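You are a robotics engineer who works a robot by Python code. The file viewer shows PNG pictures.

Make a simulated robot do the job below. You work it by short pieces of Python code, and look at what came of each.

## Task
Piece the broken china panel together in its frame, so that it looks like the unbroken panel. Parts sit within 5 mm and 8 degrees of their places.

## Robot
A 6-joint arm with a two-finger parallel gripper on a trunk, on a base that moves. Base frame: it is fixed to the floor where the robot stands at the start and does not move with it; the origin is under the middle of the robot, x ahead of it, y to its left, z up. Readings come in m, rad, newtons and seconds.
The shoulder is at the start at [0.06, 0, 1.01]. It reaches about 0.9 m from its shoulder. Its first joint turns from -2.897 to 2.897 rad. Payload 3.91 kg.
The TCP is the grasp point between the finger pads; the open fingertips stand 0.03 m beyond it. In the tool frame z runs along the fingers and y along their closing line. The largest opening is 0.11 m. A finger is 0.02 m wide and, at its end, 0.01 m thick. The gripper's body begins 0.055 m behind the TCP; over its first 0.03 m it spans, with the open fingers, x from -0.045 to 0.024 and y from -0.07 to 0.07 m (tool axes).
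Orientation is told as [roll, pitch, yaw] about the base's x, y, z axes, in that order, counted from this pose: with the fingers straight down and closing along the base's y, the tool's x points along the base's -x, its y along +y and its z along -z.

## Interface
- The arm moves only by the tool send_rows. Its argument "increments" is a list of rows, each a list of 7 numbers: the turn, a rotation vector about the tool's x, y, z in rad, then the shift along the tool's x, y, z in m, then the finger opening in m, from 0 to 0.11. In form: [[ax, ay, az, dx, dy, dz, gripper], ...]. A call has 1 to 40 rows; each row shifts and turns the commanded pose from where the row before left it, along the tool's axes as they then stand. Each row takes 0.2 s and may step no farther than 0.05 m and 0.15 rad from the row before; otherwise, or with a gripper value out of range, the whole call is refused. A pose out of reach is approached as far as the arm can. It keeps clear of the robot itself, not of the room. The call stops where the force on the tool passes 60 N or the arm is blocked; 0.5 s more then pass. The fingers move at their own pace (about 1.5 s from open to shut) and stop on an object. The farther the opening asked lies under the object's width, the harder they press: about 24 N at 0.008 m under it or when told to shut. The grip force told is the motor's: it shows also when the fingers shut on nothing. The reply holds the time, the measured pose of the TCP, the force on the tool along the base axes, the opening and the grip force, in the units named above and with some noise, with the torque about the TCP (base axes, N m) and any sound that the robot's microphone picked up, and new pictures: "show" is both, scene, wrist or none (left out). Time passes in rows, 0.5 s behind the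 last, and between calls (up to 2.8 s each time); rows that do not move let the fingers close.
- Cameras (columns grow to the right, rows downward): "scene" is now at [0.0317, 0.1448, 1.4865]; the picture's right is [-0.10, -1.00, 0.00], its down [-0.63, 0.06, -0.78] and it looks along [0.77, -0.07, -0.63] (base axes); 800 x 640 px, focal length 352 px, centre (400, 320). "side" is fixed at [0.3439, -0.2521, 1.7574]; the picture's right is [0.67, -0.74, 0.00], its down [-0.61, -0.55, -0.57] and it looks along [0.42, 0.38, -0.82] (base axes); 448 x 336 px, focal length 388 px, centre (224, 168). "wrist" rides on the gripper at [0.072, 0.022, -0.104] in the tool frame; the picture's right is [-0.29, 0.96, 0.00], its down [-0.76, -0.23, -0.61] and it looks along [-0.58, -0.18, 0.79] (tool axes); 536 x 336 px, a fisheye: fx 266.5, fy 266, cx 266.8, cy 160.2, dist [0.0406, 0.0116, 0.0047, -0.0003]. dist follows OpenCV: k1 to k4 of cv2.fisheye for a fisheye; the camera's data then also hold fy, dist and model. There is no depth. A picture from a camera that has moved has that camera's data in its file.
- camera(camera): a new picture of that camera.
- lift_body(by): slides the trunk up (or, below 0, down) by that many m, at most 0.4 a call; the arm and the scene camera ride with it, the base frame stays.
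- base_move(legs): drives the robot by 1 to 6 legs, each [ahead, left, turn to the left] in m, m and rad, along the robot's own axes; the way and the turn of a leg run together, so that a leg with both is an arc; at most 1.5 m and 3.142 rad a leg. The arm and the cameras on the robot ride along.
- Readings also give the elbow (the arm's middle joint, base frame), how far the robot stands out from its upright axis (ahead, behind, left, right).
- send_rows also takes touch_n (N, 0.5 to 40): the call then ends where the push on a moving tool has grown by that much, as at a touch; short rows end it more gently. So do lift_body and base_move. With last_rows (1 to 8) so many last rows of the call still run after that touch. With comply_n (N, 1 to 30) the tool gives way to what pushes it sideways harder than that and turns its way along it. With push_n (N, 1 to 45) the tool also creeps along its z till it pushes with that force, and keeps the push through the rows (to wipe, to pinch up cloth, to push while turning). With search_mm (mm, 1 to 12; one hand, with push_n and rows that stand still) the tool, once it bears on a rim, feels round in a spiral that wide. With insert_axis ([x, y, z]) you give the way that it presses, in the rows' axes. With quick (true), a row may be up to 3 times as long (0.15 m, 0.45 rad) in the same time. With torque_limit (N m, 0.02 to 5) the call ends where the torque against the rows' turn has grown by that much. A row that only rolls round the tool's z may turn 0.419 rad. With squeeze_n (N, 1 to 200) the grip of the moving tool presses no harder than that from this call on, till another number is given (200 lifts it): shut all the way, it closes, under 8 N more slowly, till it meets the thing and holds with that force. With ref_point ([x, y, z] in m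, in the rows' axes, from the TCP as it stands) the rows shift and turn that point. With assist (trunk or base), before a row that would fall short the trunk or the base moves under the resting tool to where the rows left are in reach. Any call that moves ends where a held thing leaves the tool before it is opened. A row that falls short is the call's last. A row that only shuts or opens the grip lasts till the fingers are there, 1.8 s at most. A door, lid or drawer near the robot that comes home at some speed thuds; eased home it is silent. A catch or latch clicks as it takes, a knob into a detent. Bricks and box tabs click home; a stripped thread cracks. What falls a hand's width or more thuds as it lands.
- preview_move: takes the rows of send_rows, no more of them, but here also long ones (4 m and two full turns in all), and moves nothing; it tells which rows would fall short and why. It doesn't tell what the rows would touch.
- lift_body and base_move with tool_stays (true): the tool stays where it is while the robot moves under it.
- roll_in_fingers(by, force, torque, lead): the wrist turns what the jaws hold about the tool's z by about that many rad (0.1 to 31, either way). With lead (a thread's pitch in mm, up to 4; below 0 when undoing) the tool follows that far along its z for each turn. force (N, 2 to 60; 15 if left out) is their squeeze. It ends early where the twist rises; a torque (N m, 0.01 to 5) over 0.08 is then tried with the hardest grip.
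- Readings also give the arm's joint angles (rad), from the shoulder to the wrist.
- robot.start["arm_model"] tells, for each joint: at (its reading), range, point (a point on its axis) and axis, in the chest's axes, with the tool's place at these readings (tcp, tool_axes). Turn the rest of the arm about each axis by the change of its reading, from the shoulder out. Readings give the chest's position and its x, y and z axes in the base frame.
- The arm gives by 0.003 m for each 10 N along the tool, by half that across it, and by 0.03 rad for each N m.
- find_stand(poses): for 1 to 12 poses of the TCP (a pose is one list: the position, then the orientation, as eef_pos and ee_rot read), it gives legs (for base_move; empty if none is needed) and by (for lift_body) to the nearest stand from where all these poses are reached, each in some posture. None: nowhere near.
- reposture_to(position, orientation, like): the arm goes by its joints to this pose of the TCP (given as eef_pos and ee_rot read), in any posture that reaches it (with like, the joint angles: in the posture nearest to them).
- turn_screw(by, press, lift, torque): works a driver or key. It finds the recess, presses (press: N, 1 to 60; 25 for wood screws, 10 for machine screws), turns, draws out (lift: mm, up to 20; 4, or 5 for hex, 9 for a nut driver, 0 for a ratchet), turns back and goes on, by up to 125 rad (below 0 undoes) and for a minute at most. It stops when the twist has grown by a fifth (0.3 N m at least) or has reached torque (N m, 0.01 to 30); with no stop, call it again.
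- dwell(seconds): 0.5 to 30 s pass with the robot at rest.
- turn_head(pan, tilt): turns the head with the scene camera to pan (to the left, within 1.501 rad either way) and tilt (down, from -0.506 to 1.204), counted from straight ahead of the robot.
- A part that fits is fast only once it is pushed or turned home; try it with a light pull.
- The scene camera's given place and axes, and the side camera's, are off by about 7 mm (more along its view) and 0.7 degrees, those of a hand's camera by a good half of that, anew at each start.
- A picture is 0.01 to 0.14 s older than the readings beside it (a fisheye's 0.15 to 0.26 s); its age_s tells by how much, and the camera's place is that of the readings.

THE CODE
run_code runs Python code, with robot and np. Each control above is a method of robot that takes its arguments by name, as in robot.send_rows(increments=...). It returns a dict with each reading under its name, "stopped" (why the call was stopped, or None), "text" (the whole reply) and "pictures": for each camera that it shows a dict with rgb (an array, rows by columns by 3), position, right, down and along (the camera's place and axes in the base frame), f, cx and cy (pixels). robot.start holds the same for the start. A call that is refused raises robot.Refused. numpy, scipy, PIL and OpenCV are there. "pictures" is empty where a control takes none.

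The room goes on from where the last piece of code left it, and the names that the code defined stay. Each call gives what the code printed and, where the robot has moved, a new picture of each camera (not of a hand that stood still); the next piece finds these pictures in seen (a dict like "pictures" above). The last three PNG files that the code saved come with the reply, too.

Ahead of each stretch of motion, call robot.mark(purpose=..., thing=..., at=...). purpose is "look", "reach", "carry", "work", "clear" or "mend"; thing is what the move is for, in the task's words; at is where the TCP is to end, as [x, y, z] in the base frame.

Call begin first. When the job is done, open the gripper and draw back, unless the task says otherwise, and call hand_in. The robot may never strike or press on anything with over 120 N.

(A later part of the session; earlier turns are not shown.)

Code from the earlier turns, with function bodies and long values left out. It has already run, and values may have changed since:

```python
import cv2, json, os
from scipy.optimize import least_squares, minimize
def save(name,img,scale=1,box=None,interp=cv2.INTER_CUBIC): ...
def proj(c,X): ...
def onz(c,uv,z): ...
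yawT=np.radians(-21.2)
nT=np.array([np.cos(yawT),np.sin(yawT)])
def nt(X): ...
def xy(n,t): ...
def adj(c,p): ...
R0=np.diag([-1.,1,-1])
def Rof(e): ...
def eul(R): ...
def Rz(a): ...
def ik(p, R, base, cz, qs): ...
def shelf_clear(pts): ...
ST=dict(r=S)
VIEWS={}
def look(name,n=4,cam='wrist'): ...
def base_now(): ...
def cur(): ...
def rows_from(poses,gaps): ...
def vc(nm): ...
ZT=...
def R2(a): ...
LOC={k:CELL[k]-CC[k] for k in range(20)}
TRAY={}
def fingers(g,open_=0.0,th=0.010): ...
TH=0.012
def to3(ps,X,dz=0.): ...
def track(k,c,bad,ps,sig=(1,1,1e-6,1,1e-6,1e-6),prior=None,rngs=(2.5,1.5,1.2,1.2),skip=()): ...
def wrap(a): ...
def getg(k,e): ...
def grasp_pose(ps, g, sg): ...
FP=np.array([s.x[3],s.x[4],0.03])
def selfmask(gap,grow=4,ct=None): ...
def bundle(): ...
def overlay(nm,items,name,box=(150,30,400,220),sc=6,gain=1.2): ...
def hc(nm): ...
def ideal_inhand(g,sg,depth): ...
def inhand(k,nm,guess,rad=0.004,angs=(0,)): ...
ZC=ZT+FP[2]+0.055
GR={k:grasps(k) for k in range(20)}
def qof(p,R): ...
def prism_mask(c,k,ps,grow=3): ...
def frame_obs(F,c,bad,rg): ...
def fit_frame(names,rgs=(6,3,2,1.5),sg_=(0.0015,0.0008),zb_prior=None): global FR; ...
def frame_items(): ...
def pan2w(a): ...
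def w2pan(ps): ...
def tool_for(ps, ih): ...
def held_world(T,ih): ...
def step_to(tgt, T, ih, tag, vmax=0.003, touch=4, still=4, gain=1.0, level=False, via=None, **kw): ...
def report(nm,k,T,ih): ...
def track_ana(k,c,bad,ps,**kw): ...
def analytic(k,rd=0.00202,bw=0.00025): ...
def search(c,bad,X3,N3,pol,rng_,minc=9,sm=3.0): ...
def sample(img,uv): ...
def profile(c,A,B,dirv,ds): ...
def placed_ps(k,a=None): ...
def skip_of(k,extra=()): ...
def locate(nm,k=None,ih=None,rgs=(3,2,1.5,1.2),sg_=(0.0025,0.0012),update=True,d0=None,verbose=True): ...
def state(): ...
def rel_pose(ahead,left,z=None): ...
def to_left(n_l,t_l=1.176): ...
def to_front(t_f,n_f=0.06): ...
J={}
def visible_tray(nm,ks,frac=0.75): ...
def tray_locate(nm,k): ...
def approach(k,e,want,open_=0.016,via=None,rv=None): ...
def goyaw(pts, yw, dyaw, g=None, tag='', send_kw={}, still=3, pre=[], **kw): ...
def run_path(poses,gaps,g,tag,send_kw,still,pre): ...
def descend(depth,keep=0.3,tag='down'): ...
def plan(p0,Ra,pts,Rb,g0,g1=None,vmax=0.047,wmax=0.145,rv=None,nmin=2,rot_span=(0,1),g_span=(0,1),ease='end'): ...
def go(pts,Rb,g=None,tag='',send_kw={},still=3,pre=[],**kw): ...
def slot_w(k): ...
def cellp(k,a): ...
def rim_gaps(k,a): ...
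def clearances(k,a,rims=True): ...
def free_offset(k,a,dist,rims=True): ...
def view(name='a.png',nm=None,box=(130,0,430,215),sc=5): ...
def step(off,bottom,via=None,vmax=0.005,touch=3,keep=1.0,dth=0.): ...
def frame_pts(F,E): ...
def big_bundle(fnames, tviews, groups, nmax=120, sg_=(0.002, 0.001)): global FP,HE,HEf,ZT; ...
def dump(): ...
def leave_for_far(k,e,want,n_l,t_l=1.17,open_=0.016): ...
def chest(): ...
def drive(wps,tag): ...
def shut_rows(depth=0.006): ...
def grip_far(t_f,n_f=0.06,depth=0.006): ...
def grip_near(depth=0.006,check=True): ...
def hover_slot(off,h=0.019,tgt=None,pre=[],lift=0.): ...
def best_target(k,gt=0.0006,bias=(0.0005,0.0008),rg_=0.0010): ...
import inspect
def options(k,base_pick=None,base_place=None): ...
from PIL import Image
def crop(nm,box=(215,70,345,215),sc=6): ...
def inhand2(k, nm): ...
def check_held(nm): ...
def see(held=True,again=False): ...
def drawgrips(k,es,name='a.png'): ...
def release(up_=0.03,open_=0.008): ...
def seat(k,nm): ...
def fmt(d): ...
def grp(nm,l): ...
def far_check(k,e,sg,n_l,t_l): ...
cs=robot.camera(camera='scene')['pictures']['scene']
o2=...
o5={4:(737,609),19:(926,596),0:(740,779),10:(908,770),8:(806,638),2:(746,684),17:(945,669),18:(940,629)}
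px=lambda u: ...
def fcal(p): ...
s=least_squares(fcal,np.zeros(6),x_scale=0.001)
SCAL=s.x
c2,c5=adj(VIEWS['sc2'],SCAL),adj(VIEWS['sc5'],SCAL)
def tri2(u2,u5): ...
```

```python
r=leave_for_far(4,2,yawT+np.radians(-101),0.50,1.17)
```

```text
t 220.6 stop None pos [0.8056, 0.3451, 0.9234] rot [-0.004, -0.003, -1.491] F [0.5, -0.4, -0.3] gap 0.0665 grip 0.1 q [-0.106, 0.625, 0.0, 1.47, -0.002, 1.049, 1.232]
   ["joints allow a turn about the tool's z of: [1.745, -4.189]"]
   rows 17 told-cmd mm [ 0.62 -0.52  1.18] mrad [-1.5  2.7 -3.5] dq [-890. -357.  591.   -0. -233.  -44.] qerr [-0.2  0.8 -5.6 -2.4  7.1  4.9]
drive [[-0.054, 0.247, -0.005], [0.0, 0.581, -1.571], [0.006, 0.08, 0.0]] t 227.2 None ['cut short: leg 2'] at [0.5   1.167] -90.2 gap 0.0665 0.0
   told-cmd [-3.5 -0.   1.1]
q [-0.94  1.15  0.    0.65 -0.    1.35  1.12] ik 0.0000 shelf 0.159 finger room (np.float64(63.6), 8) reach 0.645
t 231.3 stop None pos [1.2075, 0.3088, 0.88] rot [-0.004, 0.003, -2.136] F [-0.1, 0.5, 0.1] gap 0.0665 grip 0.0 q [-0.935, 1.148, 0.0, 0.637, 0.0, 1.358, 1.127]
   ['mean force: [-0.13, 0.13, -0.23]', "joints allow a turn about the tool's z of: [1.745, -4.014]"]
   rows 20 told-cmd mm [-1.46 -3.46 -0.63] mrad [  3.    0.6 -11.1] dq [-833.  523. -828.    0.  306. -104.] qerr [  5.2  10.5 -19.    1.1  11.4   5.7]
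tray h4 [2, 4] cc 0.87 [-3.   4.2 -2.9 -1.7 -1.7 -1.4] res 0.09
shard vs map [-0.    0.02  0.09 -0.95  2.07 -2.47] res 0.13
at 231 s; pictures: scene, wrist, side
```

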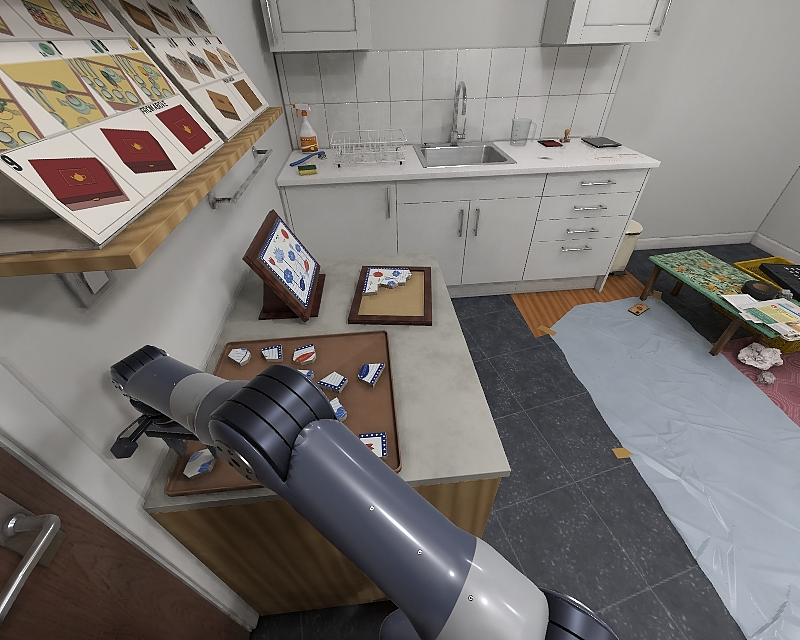

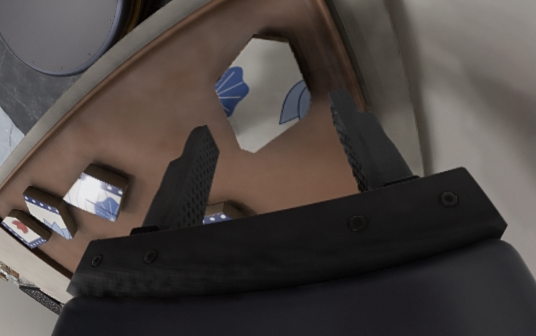

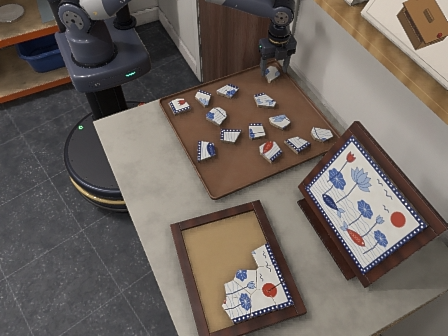

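```python
def finger_overlay(nm,open_=0.016,depth=0.006,box=(150,0,450,200),sc=5):
    k,g=J['k'],J['g']; ps=J['ps']; it=[]
    for f in fingers(g,open_/2):
        W=f@R2(ps[3]).T+ps[:2]; it.append((np.c_[W,np.full(4,ZT-depth)],(0,255,0))); print(np.round([nt(np.r_[w,0]) for w in W],4).tolist())
    overlay(nm,it,'a.png',box,sc,2.0)
finger_overlay('h4')
c=vc('h9')
for u in ((900,480),(900,500),(900,515),(1300,385),(1300,410),(1300,425)):
    uu=(np.array(u)+.5)/3-.5; print(u,[np.round(nt(onz(c,uu,z)),4) for z in (ZT-0.012,ZT-0.004)])
```

```text
[[0.989, 0.723], [0.993, 0.743], [0.975, 0.746], [0.972, 0.727]]
[[1.039, 0.714], [1.043, 0.733], [1.06, 0.73], [1.057, 0.711]]
(900, 480) [array([1.065, 0.651]), array([1.059, 0.651])]
(900, 500) [array([1.071, 0.65 ]), array([1.065, 0.65 ])]
(900, 515) [array([1.076, 0.649]), array([1.069, 0.649])]
(1300, 385) [array([1.06 , 0.753]), array([1.054, 0.748])]
(1300, 410) [array([1.067, 0.754]), array([1.061, 0.749])]
(1300, 425) [array([1.072, 0.755]), array([1.065, 0.749])]
at 231 s; pictures: a.png
```

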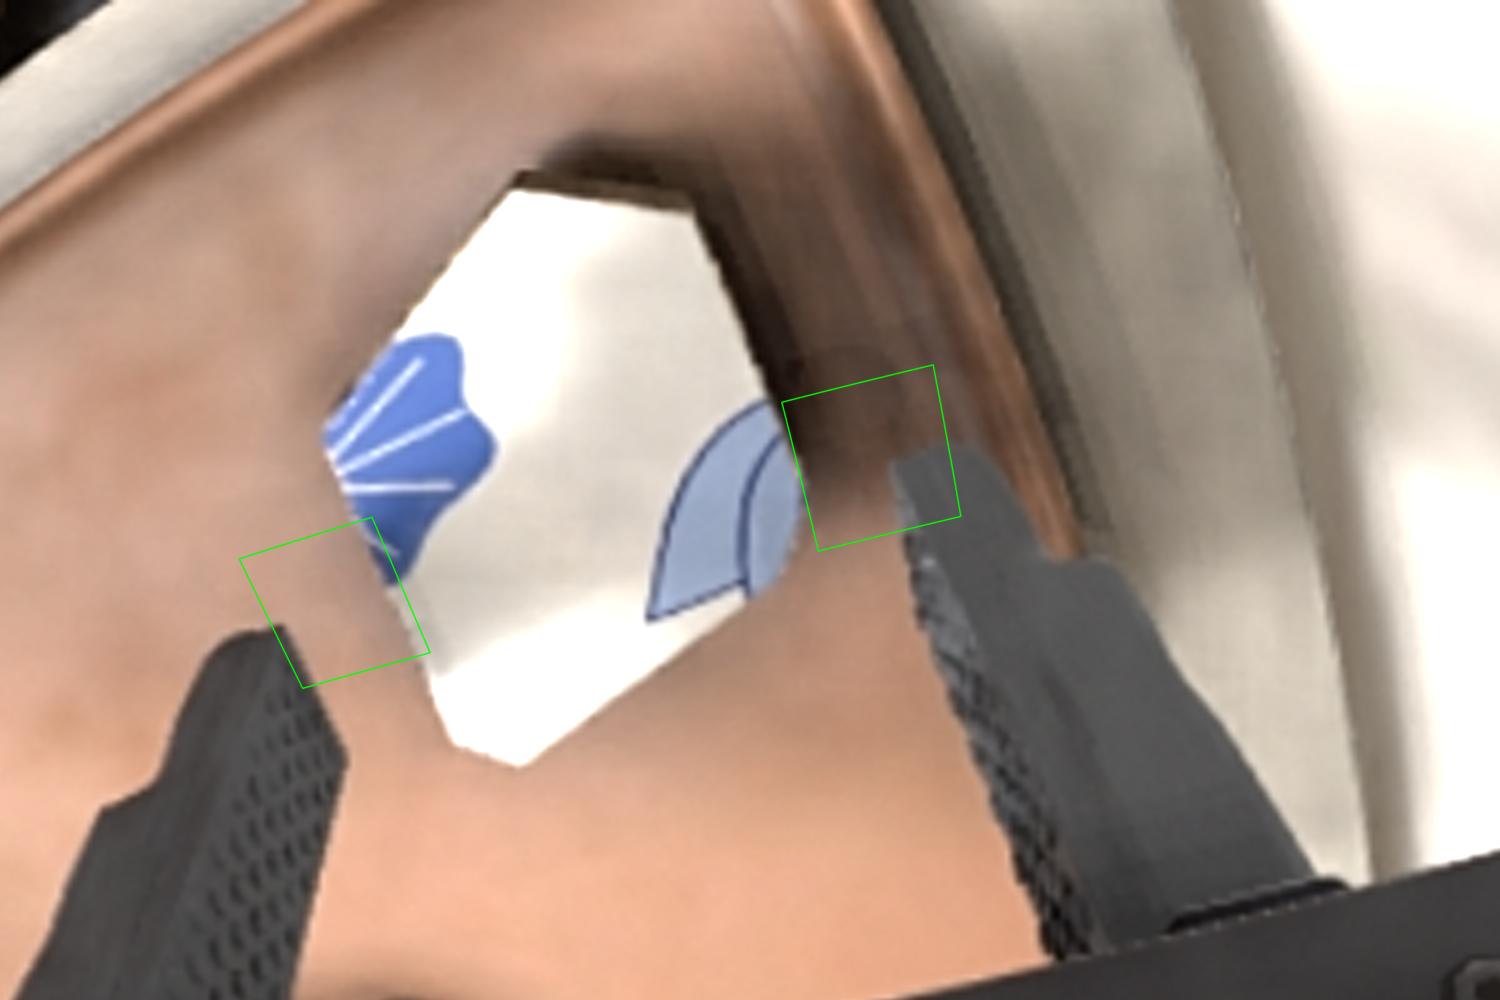

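```python
def descend(depth,keep=0.7,tag='down',open_=None,bias=np.zeros(2)):
    k,g,sg,T=J['k'],J['g'],J['sg'],J['T']; pxy,yw=grasp_pose(J['ps'][[0,1,3]],g,sg); p=np.r_[pxy+bias,J['ps'][2]+FP[2]-depth]; told=cur(); p0,Ra=ST['cmd']
    d=p-T[0]+(1-keep)*(told[0]-p0); dth=wrap(yw-eul(T[1])[2])+(1-keep)*wrap(eul(told[1])[2]-eul(Ra)[2]); print('step',np.round(d*1000,2),round(dth*1000,1))
    r=go([p0+d*[1,1,0.4],p0+d],Rz(dth)@Ra,g=None if open_ is None else round(g['w']+open_,4),tag=tag+str(k),vmax=0.006,still=4,send_kw=dict(touch_n=5))
    nm='g%d'%k; look(nm,4); J['T']=tray_locate(nm,k); J['ih']=inhand(k,nm,ideal_inhand(g,sg,depth)); return r
r=descend(0.0062,keep=0.6,open_=0.012,bias=-0.0005*nT)
```

```text
step [ -0.25   0.17 -18.03] 0.9
t 233.3 stop None pos [1.2077, 0.3087, 0.8625] rot [-0.004, 0.003, -2.136] F [0.2, 0.0, 1.1] gap 0.0625 grip 0.1 q [-0.935, 1.169, 0.0, 0.651, 0.0, 1.325, 1.127]
   ['mean force: [-0.16, 0.17, -0.07]', "joints allow a turn about the tool's z of: [1.745, -4.014]"]
   rows 9 told-cmd mm [-2.88 -2.45 -0.25] mrad [  5.7   2.2 -10.2] dq [  0.  21.  15.   0. -36.  -1.] qerr [  6.3   6.4 -12.1   1.3  11.7   3.6]
tray g4 [2, 4] cc 0.94 [-4.5  5.3  0.  -0.4 -2.  -1.3] res 0.06
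in hand 4 cc 0.94 rms 0.11 n 391 depth 6.34 vs guess [-1.89  0.67  0.14  5.57] tilt [5.3 8.3] sd [0.07 0.03 0.18 1.38 4.3  3.81]
at 233 s; pictures: scene, wrist, side
```

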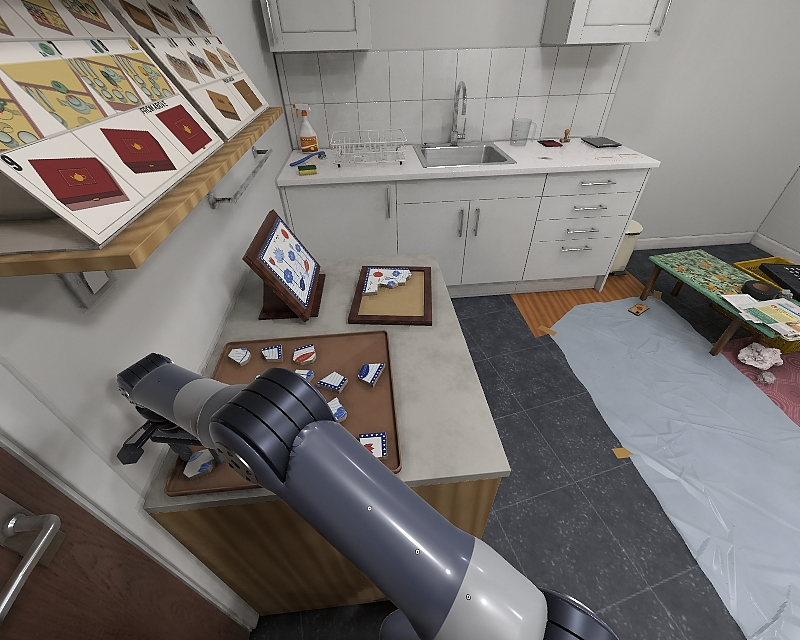

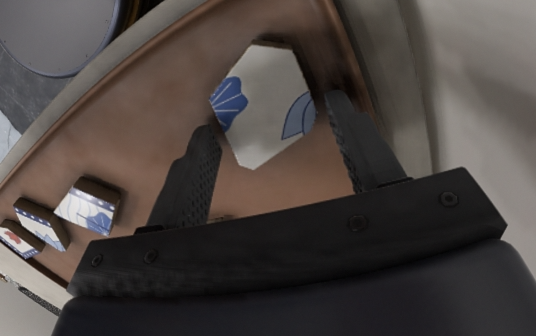

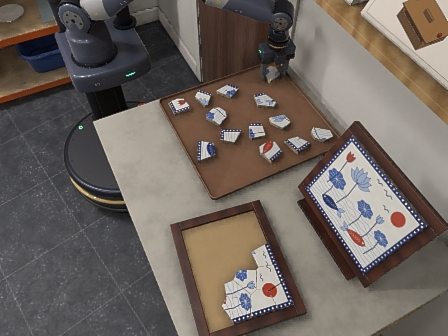

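```python
def shut_rows(depth=0.006):
    ideal=ideal_inhand(J['g'],J['sg'],depth); e=J['ih'][:3]-ideal[:3]; rows=[]
    if abs(e[0])>0.003 or abs(e[2])>0.0009 or abs(e[1])>0.003:
        p0,Ra=ST['cmd']; d=Ra@R0@e*0.8; print('trim',np.round(e*1000,1))
        poses,gaps=plan(p0,Ra,[p0+d],Ra,ST['g'],vmax=0.002); rows=rows_from(poses,gaps)+[[0,0,0,0,0,0,ST['g']]]; ST['cmd']=poses[-1]; J['ih'][:3]-=e*0.9
    J['ih'][1]=ideal[1]; J['ih'][3]=ideal[3]
    ST['g']=round(J['g']['w']-0.011,4); return rows+[[0,0,0,0,0,0,ST['g']]]*2
ok=grip_far(0.48,0.06,0.006); print(ok)
```

```text
t 238.6 stop None pos [0.6909, 0.4116, 0.9232] rot [-0.003, 0.001, -2.299] F [0.5, -0.6, -0.8] gap 0.0496 grip 24.0 q [0.0, 0.642, 0.0, 1.44, -0.003, 1.061, 0.356]
   ["joints allow a turn about the tool's z of: [2.618, -3.316]"]
   rows 23 told-cmd mm [-2.81  0.02  1.58] mrad [ 4.5  0.4 -7.9] dq [ 940. -529.  793.   -0. -264. -773.] qerr [ 4.7  1.7 -8.5 -2.3 10.9  4.4]
in hand 4 cc 0.63 rms 0.18 n 302 depth 5.05 vs guess [ 0.78 -0.43 -1.29  0.66] tilt [-8.7  7.4] sd [0.08 0.05 0.23 2.82 7.04 4.76]
drive [[-0.01, -0.079, 0.003], [0.0, -0.581, 1.571], [0.01, -0.326, 0.0]] t 245.4 None ['cut short: leg 2'] at [0.086 0.484] 2.4 gap 0.0496 23.8
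   told-cmd [ 0.2 -1.1  1.2]
True
at 245 s; pictures: scene, wrist, side
```

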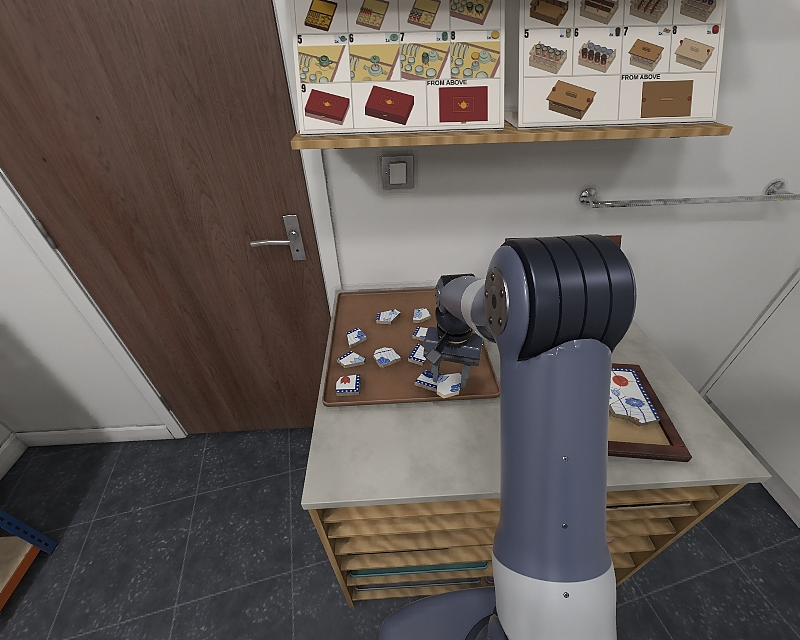

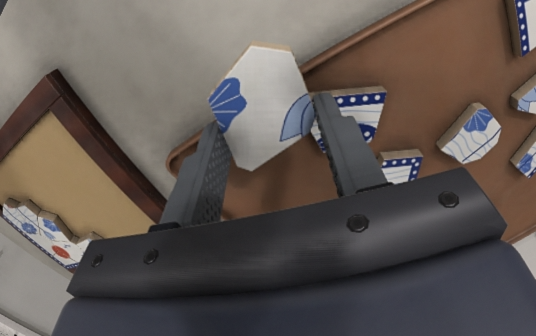

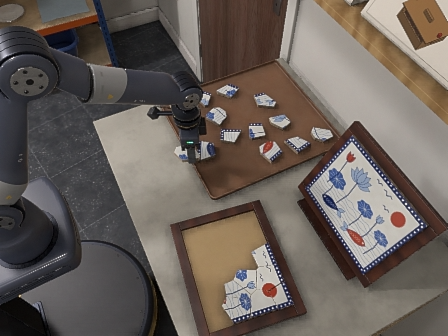

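```python
look('l4b',6)
ihg=inhand(4,'g4',ideal_inhand(J['g'],J['sg'],0.0062))
gs=ihg.copy(); gs[1]=J['ih'][1]
ih=inhand(4,'l4b',gs,0.003,(0,-0.02,0.02))
def pat(k,nm,start,prior,sig=(.002,.002,.0005,.02,.01,.01)):
    return track(k,hc(nm),selfmask(VIEWS[nm]['gap'],2),start,sig=sig,prior=prior,skip=tuple(range(len(LOC[k]))),rngs=(2.5,1.5,1.2,1.2))
pA,iA=pat(4,'g4',ihg,ihg); pB,iB=pat(4,'l4b',ih,gs); print(np.round((pB-pA)*1000,2),iA['rms'],iB['rms'],np.round((ih-ihg)*1000,2))
def ihov(nm,k,ih,name='a.png',box=(190,20,350,190),sc=6):
    c=hc(nm); im=np.clip(cv2.resize(c['rgb'].astype(np.float32)*1.3,None,fx=sc,fy=sc,interpolation=cv2.INTER_CUBIC),0,255).astype(np.uint8)
    X=to3(ih,LOC[k]); X=np.concatenate([np.linspace(a,b_,8,endpoint=False) for a,b_ in zip(X,np.roll(X,-1,0))]); uv=proj(c,X)
    cv2.polylines(im,[np.round(((uv+.5)*sc-.5)*16).astype(np.int32)],True,(255,0,255),1,cv2.LINE_AA,4); save(name,im,1,tuple(v*sc for v in box))
ihov('l4b',4,ihg+pB-pA)
```

```text
in hand 4 cc 0.94 rms 0.11 n 391 depth 6.34 vs guess [-1.89  0.67  0.14  5.57] tilt [5.3 8.3] sd [0.07 0.03 0.18 1.38 4.3  3.81]
in hand 4 cc 0.74 rms 0.10 n 367 depth 7.22 vs guess [  0.18   0.31   0.88 -13.49] tilt [2.7 5.2] sd [0.07 0.04 0.19 1.63 3.92 3.85]
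[  0.37  -0.86   0.53 -12.62   2.43  -3.82] 0.08632462431939712 0.1149820716518542 [  0.18  -0.79   0.88 -13.49  -2.68  -3.08]
at 245 s; pictures: a.png
```

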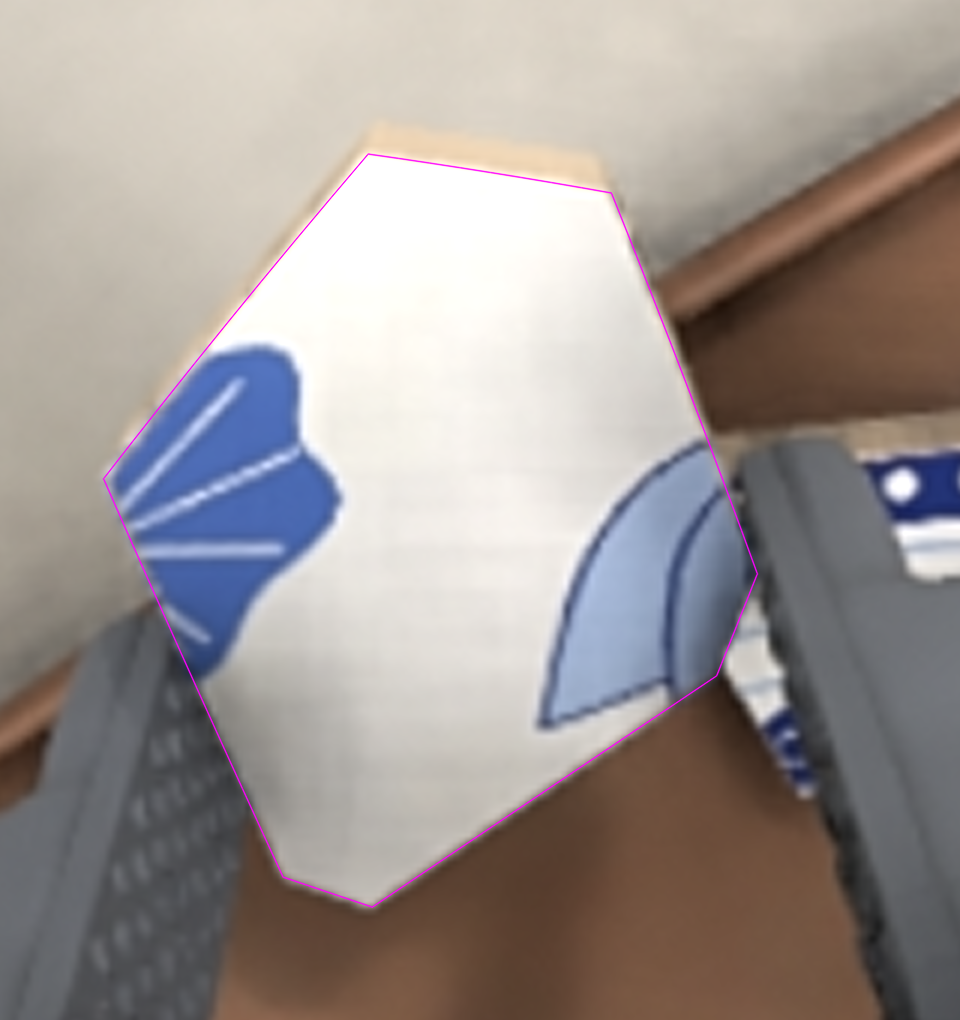

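```python
J['ih']=ihg+pB-pA; J['ih'][4:]=ih[4:]; J['ih0']=J['ih'].copy(); J['nm0']='l4b'
def check_held(nm):
    k=J['k']; look(nm,6); gs=J['ih'].copy(); ihg=J['ihg']; ih=inhand(k,nm,gs,0.004,(0,-0.03,0.03))
    pA,iA=pat(k,'g%d'%k,ihg,ihg); pB,iB=pat(k,nm,ih,np.r_[ih[:2],gs[2],ih[3],ihg[4:]]); i2=ihg+pB-pA
    print('  by pattern: depth %.2f'%((i2[2]+FP[2])*1000),'minus outline fit',np.round((i2-ih)*1000,2),'res %.2f %.2f'%(iA['rms'],iB['rms']))
    ok=ST['r']['grip_force']>15 and np.abs(ih[4:]).max()<0.035 and abs(ih[2]-gs[2])<0.0025
    J['ih']=(ih+i2)/2; J['ih0']=J['ih'].copy(); J['nm0']=nm; return ok
def descend(depth,keep=0.7,tag='down',open_=None,bias=np.zeros(2)):
    k,g,sg,T=J['k'],J['g'],J['sg'],J['T']; pxy,yw=grasp_pose(J['ps'][[0,1,3]],g,sg); p=np.r_[pxy+bias,J['ps'][2]+FP[2]-depth]; told=cur(); p0,Ra=ST['cmd']
    d=p-T[0]+(1-keep)*(told[0]-p0); dth=wrap(yw-eul(T[1])[2])+(1-keep)*wrap(eul(told[1])[2]-eul(Ra)[2]); print('step',np.round(d*1000,2),round(dth*1000,1))
    r=go([p0+d*[1,1,0.4],p0+d],Rz(dth)@Ra,g=None if open_ is None else round(g['w']+open_,4),tag=tag+str(k),vmax=0.006,still=4,send_kw=dict(touch_n=5))
    nm='g%d'%k; look(nm,6); J['T']=tray_locate(nm,k); J['ih']=inhand(k,nm,ideal_inhand(g,sg,depth)); J['ihg']=J['ih'].copy(); return r
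tg=best_target(4); off=free_offset(4,tg,0.005); print(off)
r=hover_slot(off,h=0.018,tgt=tg,lift=0); view()
```

```text
[-0.00404508 -0.00293893]
target [ 1.   0.4 -0.7] {16: 0.6, 15: 0.5, 5: 0.6} hover {16: 5.6, 15: 3.1, 5: 3.5}
t 248.9 stop None pos [0.6431, -0.0524, 0.8885] rot [-0.008, -0.001, -0.857] F [0.7, -0.1, -0.7] gap 0.0496 grip 23.7 q [0.606, 0.901, 0.0, 1.094, -0.007, 1.145, -0.075]
   ['mean force: [0.06, 0.26, -0.97]', "joints allow a turn about the tool's z of: [2.967, -2.793]"]
   rows 15 told-cmd mm [-2.52 -1.85  1.59] mrad [-3.9  6.3 -8.4] dq [ 608.  266. -358.    0.   92. -436.] qerr [ 2.9 -2.  -1.7 -8.   4.3  8.8]
in hand change [ 0.01  0.   -0.   -0.08 -0.28  0.39] res 0.12/0.11 n 245 depth 6.87
locate s4_0 [ 0.8 -1.   0.2  0.6 -0.9 -1.3] sd [0.21 0.19 0.08] frame pts 280 shards [9, 14, 16, 7, 15, 5] res 0.05  16 moved [-0.0, -0.3, -0.3] (sd 0.12 n 78)
held-target [-2.45 -5.27 -9.24] bottom 20.0 tips 25.1 gaps {16: 5.1, 15: 5.4, 5: 1.0} true-told [-0.2  1.6  0.4] lean [2. 9.]
at 249 s; pictures: scene, wrist, side, a.png
```

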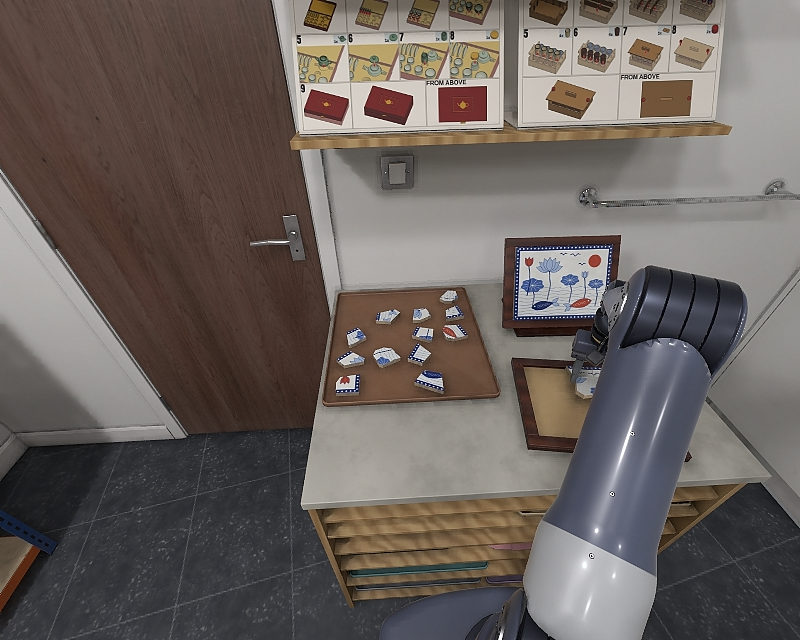

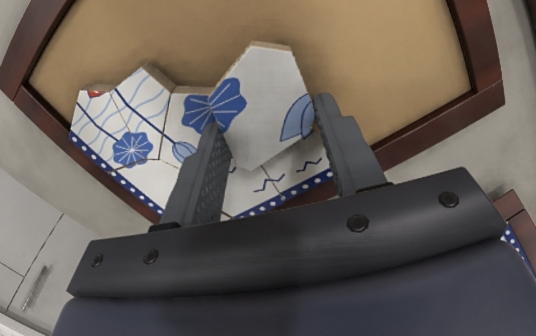

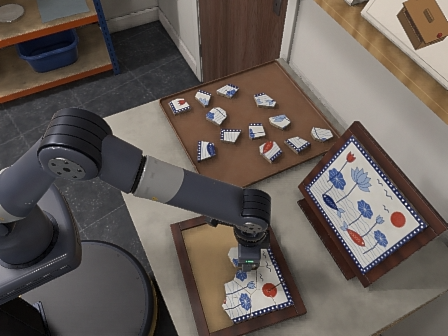

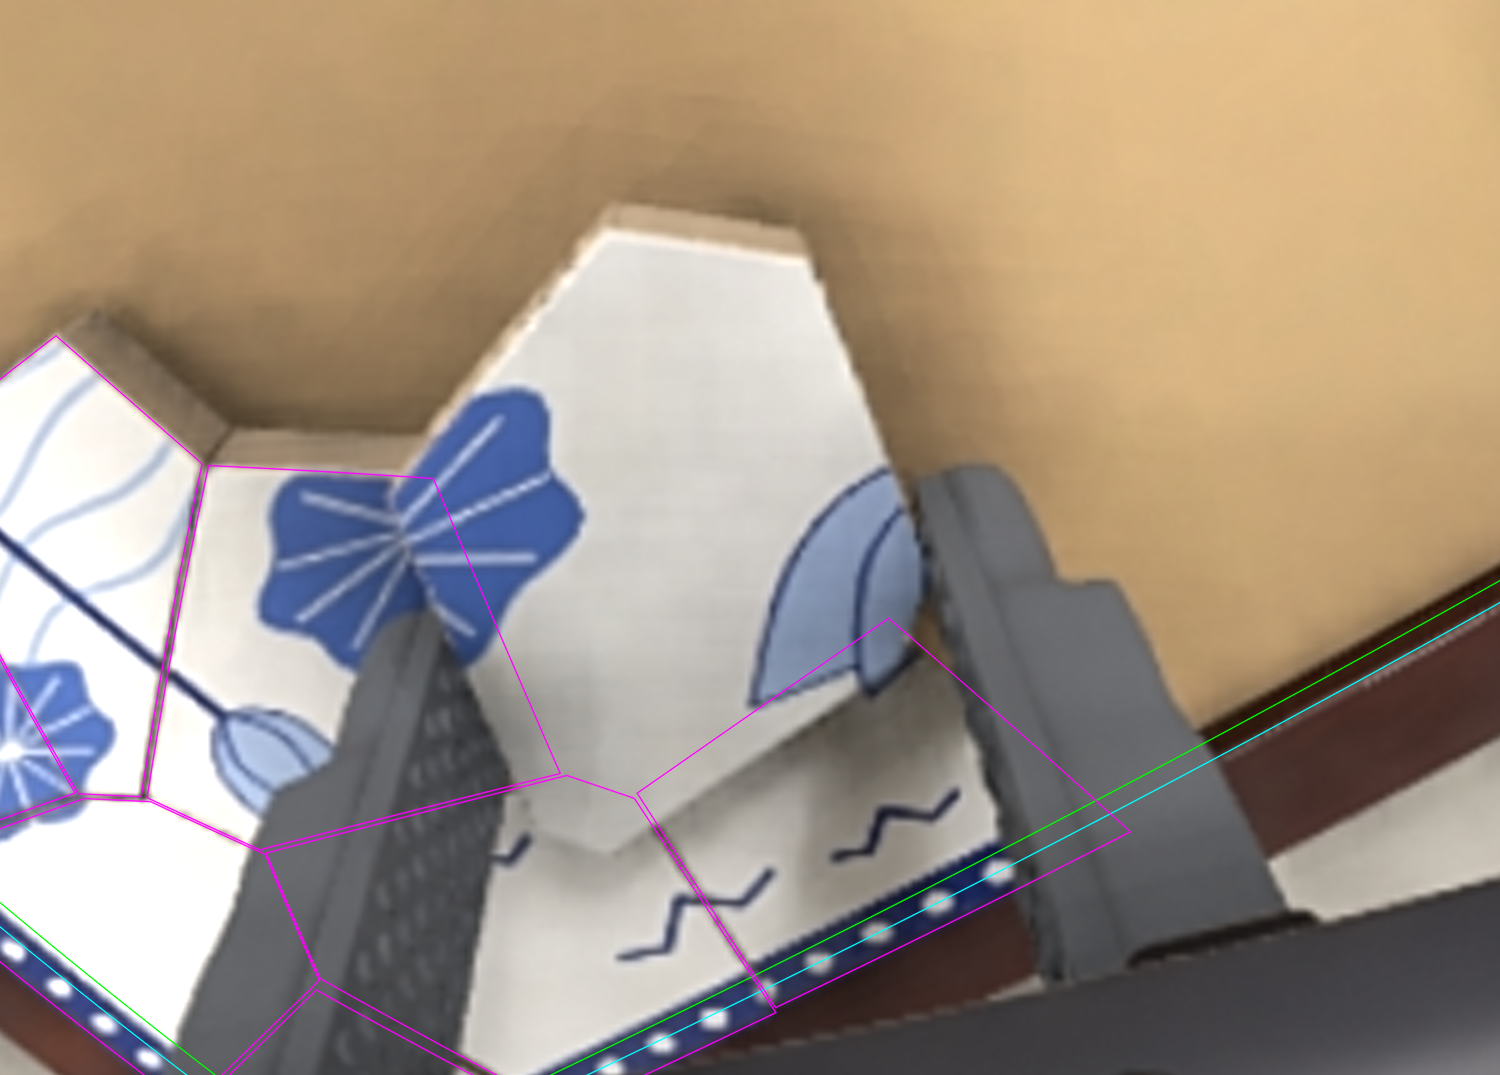

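```python
def steps(path,vmax=0.004,touch=3,keep=0.7,dth0=0.):
    k=J['k']; T=J['T']; hw=held_world(T,J['ih']); p0,Ra=ST['cmd']; told=cur(); P=[]
    for off,bottom in path:
        tw=pan2w(np.r_[J['tgt']+np.r_[np.array(off)/1000,dth0],TH+bottom/1000]); dth=wrap(tw[3]-hw[3])
        P.append(p0+tw[:3]+Rz(dth)@(T[0]-hw[:3])-T[0]+(1-keep)*(told[0]-p0))
    dth+=(1-keep)*wrap(eul(told[1])[2]-eul(Ra)[2]); print('step mm',np.round((P[-1]-p0)*1000,2),'mrad %.1f'%(dth*1000))
    r=go(P,Rz(dth)@Ra,tag='step%d'%k,vmax=vmax,still=4,rot_span=(0,0.6),send_kw=dict(touch_n=touch) if touch else {})
    see(); return r
J['tgt']=best_target(4)
r=steps([((-3.8,-3.3),14),((-3.2,-2.5),8.8),((-0.6,-0.5),8.2)])
```

```text
step mm [  2.36  -4.32 -11.33] mrad 6.4
t 250.9 stop None pos [0.646, -0.0555, 0.875] rot [-0.004, 0.002, -0.847] F [0.1, 0.4, -0.8] gap 0.0496 grip 24.6 q [0.606, 0.93, 0.0, 1.077, -0.007, 1.133, -0.082]
   ['mean force: [-0.32, 0.03, -0.87]', "joints allow a turn about the tool's z of: [2.967, -2.793]"]
   rows 9 told-cmd mm [-2.55 -0.41  2.36] mrad [-4.3  5.9 -6.1] dq [  1.  29. -16.  -0. -12.  -8.] qerr [ 1.4 -6.4  4.3 -8.   2.1  8.1]
in hand change [ 0.01 -0.   -0.   -0.13 -0.25  0.35] res 0.12/0.11 n 245 depth 6.87
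locate s4_1 [ 2.8 -2.5  0.5  1.3 -0.6  0.5] sd [0.18 0.17 0.07] frame pts 244 shards [9, 14, 16, 7, 15, 5] res 0.05 
held-target [-0.69 -0.47 -1.48] bottom 8.1 tips 13.2 gaps {16: 1.4, 15: 0.8, 5: 1.0} true-told [ 0.7  0.8 -1. ] lean [ 3. 10.]
at 251 s; pictures: scene, wrist, side
```

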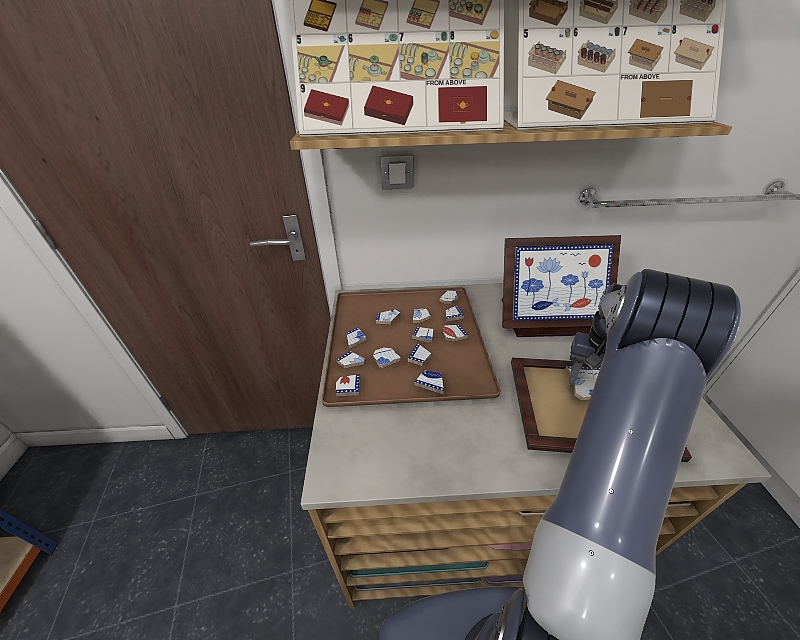

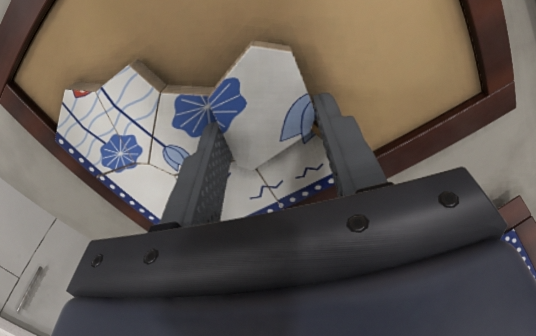

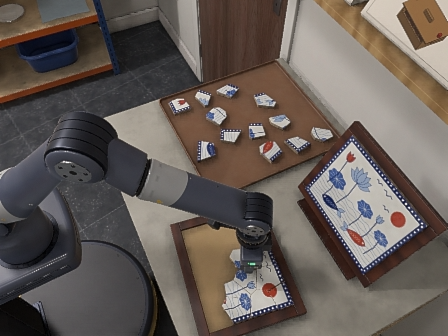

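```python
r=release(); view(); dump()
```

```text
t 252.9 stop None pos [0.6464, -0.0573, 0.9059] rot [-0.004, 0.002, -0.847] F [0.4, -0.5, 0.1] gap 0.0584 grip 0.0 q [0.607, 0.894, 0.0, 1.047, -0.007, 1.201, -0.084]
   ['mean force: [-0.03, 0.09, 0.03]', "joints allow a turn about the tool's z of: [2.967, -2.793]"]
   rows 8 told-cmd mm [-2.21 -0.44  1.4 ] mrad [-2.2  6.3 -7.7] dq [ -0. -42. -22.   0.  63.  -0.] qerr [ 1.3 -3.3  1.5 -6.8  3.8  8.9]
locate r4 [-1.5 -1.  -1.5  0.3  0.5 -0. ] sd [0.23 0.19 0.08] frame pts 277 shards [3, 9, 14, 16, 7, 15, 5, 4] res 0.06  3 moved [0.2, -0.3, 0.0] (sd 0.14 n 36) 4 moved [0.6, 0.1, 7.0] (sd 0.11 n 220)
seat: height 0.02 tilt [15.  5.] sd [ 0.3 11.9 10. ] res 0.11 n 323
seat: height -0.64 tilt [ 5. -6.] sd [ 0.6 17.6 18.5] res 0.08 n 255
gaps {16: 0.9, 15: 0.7, 5: 0.5}
laid: {3: [1.7, 1.0, 2.4], 9: [-0.3, 1.0, -4.9], 14: [-0.4, 0.7, -9.7], 16: [0.3, 0.4, 0.0], 7: [0.4, 0.8, -7.1], 15: [0.6, -0.4, -5.9], 5: [0.6, 0.6, -4.1], 4: [0.8, -0.1, 4.5]}
at 253 s; pictures: scene, wrist, side, a.png
```

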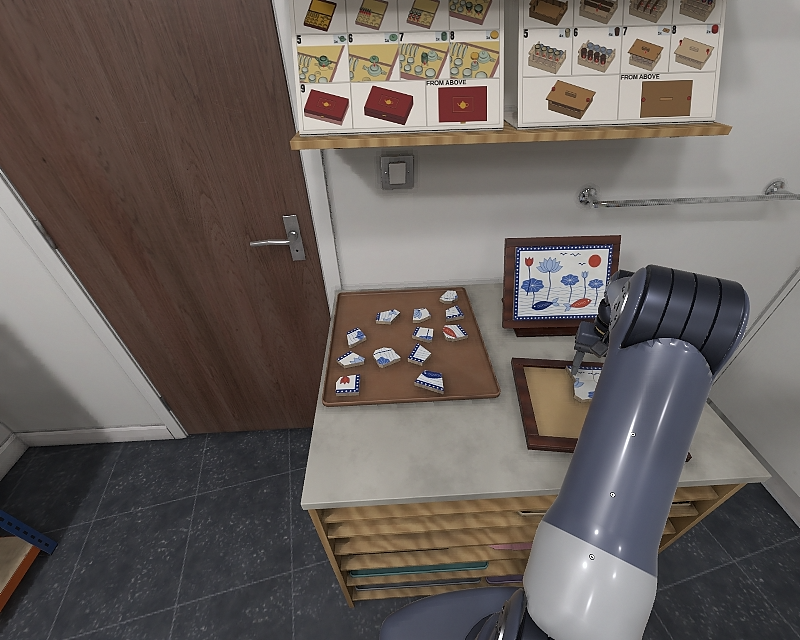

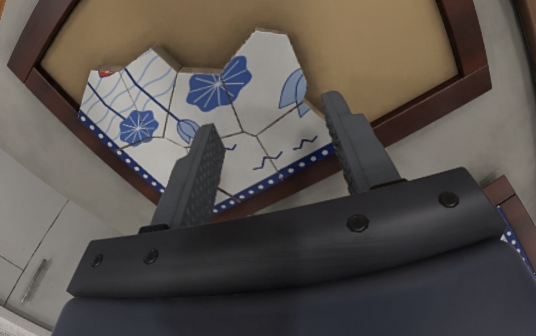

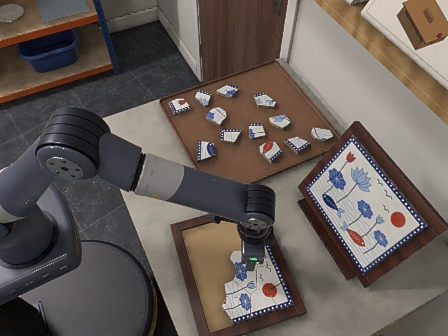

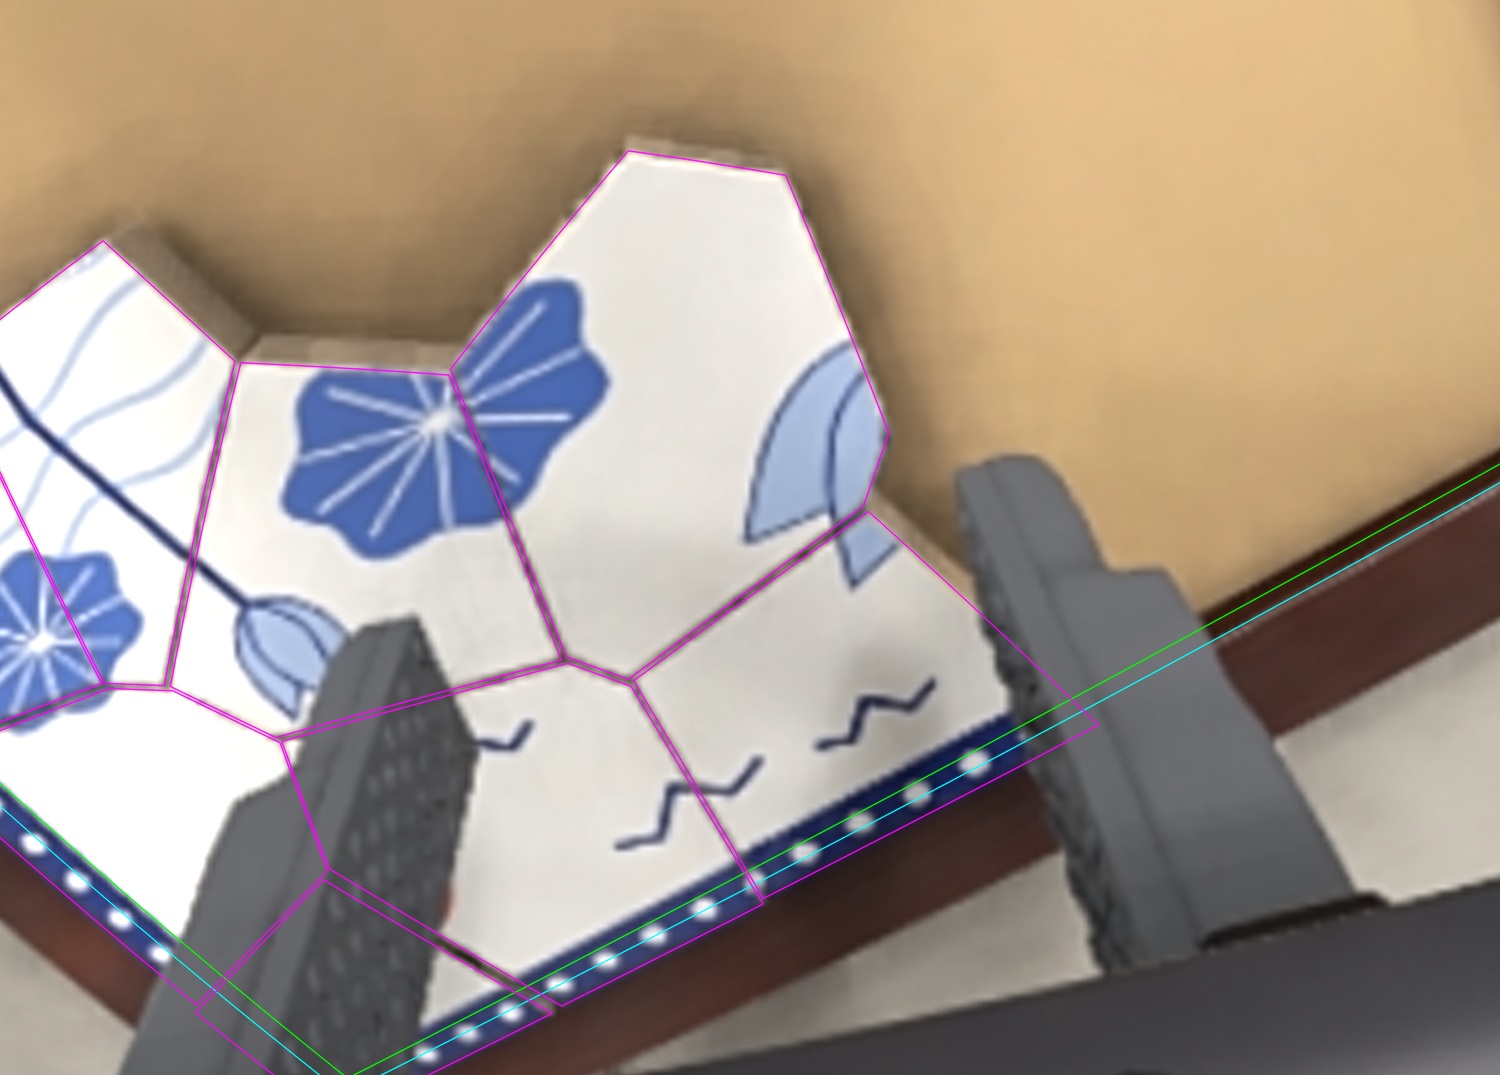

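```python
def path_check(k,e,sg,n_l,t_l,left=0.0,ahead=0.52):
    g=getg(k,e); pxy,yw=grasp_pose(TRAY[k],g,sg); bp=np.r_[xy(n_l,t_l),yawT-np.pi/2]; cz=base_now()[1]; R=Rof([0,0,yw])
    p0=np.r_[bp[:2]+R2(bp[2])@[ahead,left],ZC+0.005]; ph=np.r_[pxy,ZT+FP[2]+0.012]; pg=np.r_[pxy,ZT+FP[2]-0.006]
    for name,C in (('in',[p0,np.r_[pxy,ZC+0.005],ph]),('out',[pg,pg+[0,0,.07],pg+[0,0,.07],np.r_[bp[:2]+R2(bp[2])@[0.53,0],ZC]])):
        poses,_=plan(C[0],R,C[1:],R,0.05); o=[]; q=np.array([0,1.1,0,0.65,0,1.35,0])
        for p,R_ in poses:
            q,er,pts=ik(p,R_,bp,cz,q); o.append((er,shelf_clear(pts),np.linalg.norm(pts[5]-pts[1])))
        o=np.array(o); print(k,(n_l,t_l),name,'max err %.4f min shelf %.3f (start %.3f) max reach %.3f'%(o[:,0].max(),o[:,1].min(),o[0,1],o[:,2].max()))
for nl,tl in ((0.78,1.13),(0.76,1.125),(0.74,1.12),(0.79,1.14)): path_check(19,1,-1,nl,tl)
print(ST['r']['text'][:1500])
g=getg(19,1)
for f in fingers(g,0.006): print(np.round([nt(np.r_[w,0]) for w in f@R2(TRAY[19][2]).T+TRAY[19][:2]],4).tolist())
```

```text
19 (0.78, 1.13) in max err 0.0000 min shelf 0.056 (start 0.102) max reach 0.679
19 (0.78, 1.13) out max err 0.0000 min shelf 0.057 (start 0.172) max reach 0.678
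19 (0.76, 1.125) in max err 0.0000 min shelf 0.068 (start 0.121) max reach 0.682
19 (0.76, 1.125) out max err 0.0000 min shelf 0.070 (start 0.177) max reach 0.681
19 (0.74, 1.12) in max err 0.0000 min shelf 0.080 (start 0.141) max reach 0.685
19 (0.74, 1.12) out max err 0.0000 min shelf 0.081 (start 0.183) max reach 0.684
19 (0.79, 1.14) in max err 0.0000 min shelf 0.051 (start 0.093) max reach 0.685
19 (0.79, 1.14) out max err 0.0000 min shelf 0.054 (start 0.183) max reach 0.684
time: 252.9
eef_pos: [0.6464, -0.0573, 0.9059]
ee_rot: [-0.004, 0.002, -0.847]
ft_force: [0.4, -0.5, 0.1]
mean force: [-0.03, 0.09, 0.03]
ft_torque: [-0.04, 0.0, 0.02]
finger_gap: 0.0584
grip_force: 0.0
joint angles: [0.607, 0.894, 0.0, 1.047, -0.007, 1.201, -0.084]
elbow: [0.4675, 0.1864, 1.2623]
joints allow a turn about the tool's z of: [2.967, -2.793]
trunk travel left (down, up): [-0.45, 0.14]
robot x, y, heading: [0.2495, 0.4192, -0.327]
stands out: [0.581, 0.296, 0.296, 0.385]
chest position: [0.2528, 0.42, 1.0106]
chest axes: [[0.9467, -0.3222, -0.0009], [0.3222, 0.9467, 0.0004], [0.0007, -0.0006, 1.0]]
head pan, tilt: [-0.096, 0.684]
[[0.989, 0.432], [0.991, 0.451], [0.975, 0.453], [0.973, 0.433]]
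[[1.045, 0.427], [1.047, 0.447], [1.063, 0.445], [1.061, 0.425]]
at 253 s; pictures: none, as the robot has not moved
```

```python
def path_check(k,e,sg,n_l,t_l,left=0.0,ahead=0.52,up_=0.07):
    g=getg(k,e); pxy,yw=grasp_pose(TRAY[k],g,sg); bp=np.r_[xy(n_l,t_l),yawT-np.pi/2]; cz=base_now()[1]; R=Rof([0,0,yw])
    p0=np.r_[bp[:2]+R2(bp[2])@[ahead,left],ZC+0.005]; ph=np.r_[pxy,ZT+FP[2]+0.012]; pg=np.r_[pxy,ZT+FP[2]-0.006]
    for name,C in (('in',[p0,np.r_[pxy,ZC+0.005],ph]),('out',[pg,pg+[0,0,up_],pg+[0,0,up_],np.r_[p0[:2],ZC]])):
        poses,_=plan(C[0],R,C[1:],R,0.05); o=[]; q=np.array([0,1.1,0,0.65,0,1.35,0])
        for p,R_ in poses:
            q,er,pts=ik(p,R_,bp,cz,q); o.append((er,shelf_clear(pts),np.linalg.norm(pts[5]-pts[1]),pts[3][2]))
        o=np.array(o); print(k,(n_l,t_l,ahead),name,'max err %.4f min shelf %.3f (start %.3f) max reach %.3f elbow z max %.3f'%(o[:,0].max(),o[:,1].min(),o[0,1],o[:,2].max(),o[:,3].max()))
for ah in (0.62,0.66,0.69):
    for nl,tl in ((0.76,1.125),(0.74,1.12)): path_check(19,1,-1,nl,tl,ahead=ah,up_=0.05)
path_check(14,GR[14][0]['e'],1,0.66,1.17)
print([ (nm,np.round(VIEWS[nm]['q'],2)) for nm in ('h14','l14','h9')])
```

```text
19 (0.76, 1.125, 0.62) in max err 0.0000 min shelf 0.092 (start 0.125) max reach 0.682 elbow z max 1.273
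19 (0.76, 1.125, 0.62) out max err 0.0000 min shelf 0.093 (start 0.177) max reach 0.681 elbow z max 1.272
19 (0.74, 1.12, 0.62) in max err 0.0000 min shelf 0.102 (start 0.144) max reach 0.685 elbow z max 1.273
19 (0.74, 1.12, 0.62) out max err 0.0000 min shelf 0.103 (start 0.183) max reach 0.684 elbow z max 1.272
19 (0.76, 1.125, 0.66) in max err 0.0000 min shelf 0.106 (start 0.135) max reach 0.682 elbow z max 1.243
19 (0.76, 1.125, 0.66) out max err 0.0000 min shelf 0.108 (start 0.177) max reach 0.681 elbow z max 1.242
19 (0.74, 1.12, 0.66) in max err 0.0000 min shelf 0.115 (start 0.153) max reach 0.685 elbow z max 1.243
19 (0.74, 1.12, 0.66) out max err 0.0000 min shelf 0.116 (start 0.183) max reach 0.684 elbow z max 1.242
19 (0.76, 1.125, 0.69) in max err 0.0000 min shelf 0.119 (start 0.151) max reach 0.682 elbow z max 1.215
19 (0.76, 1.125, 0.69) out max err 0.0000 min shelf 0.122 (start 0.177) max reach 0.681 elbow z max 1.213
19 (0.74, 1.12, 0.69) in max err 0.0000 min shelf 0.127 (start 0.167) max reach 0.685 elbow z max 1.215
19 (0.74, 1.12, 0.69) out max err 0.0000 min shelf 0.127 (start 0.183) max reach 0.684 elbow z max 1.213
14 (0.66, 1.17, 0.52) in max err 0.2660 min shelf 0.126 (start 0.224) max reach 0.659 elbow z max 1.326
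14 (0.66, 1.17, 0.52) out max err 0.2652 min shelf 0.122 (start 0.159) max reach 0.659 elbow z max 1.325
[('h14', array([-0.49,  1.06,  0.  ,  0.81, -0.  ,  1.26, -0.76])), ('l14', array([ 0.  ,  0.64,  0.  ,  1.45, -0.  ,  1.05, -0.26])), ('h9', array([-0.64,  1.  ,  0.  ,  0.93,  0.  ,  1.21, -1.01]))]
at 253 s; pictures: none, as the robot has not moved
```

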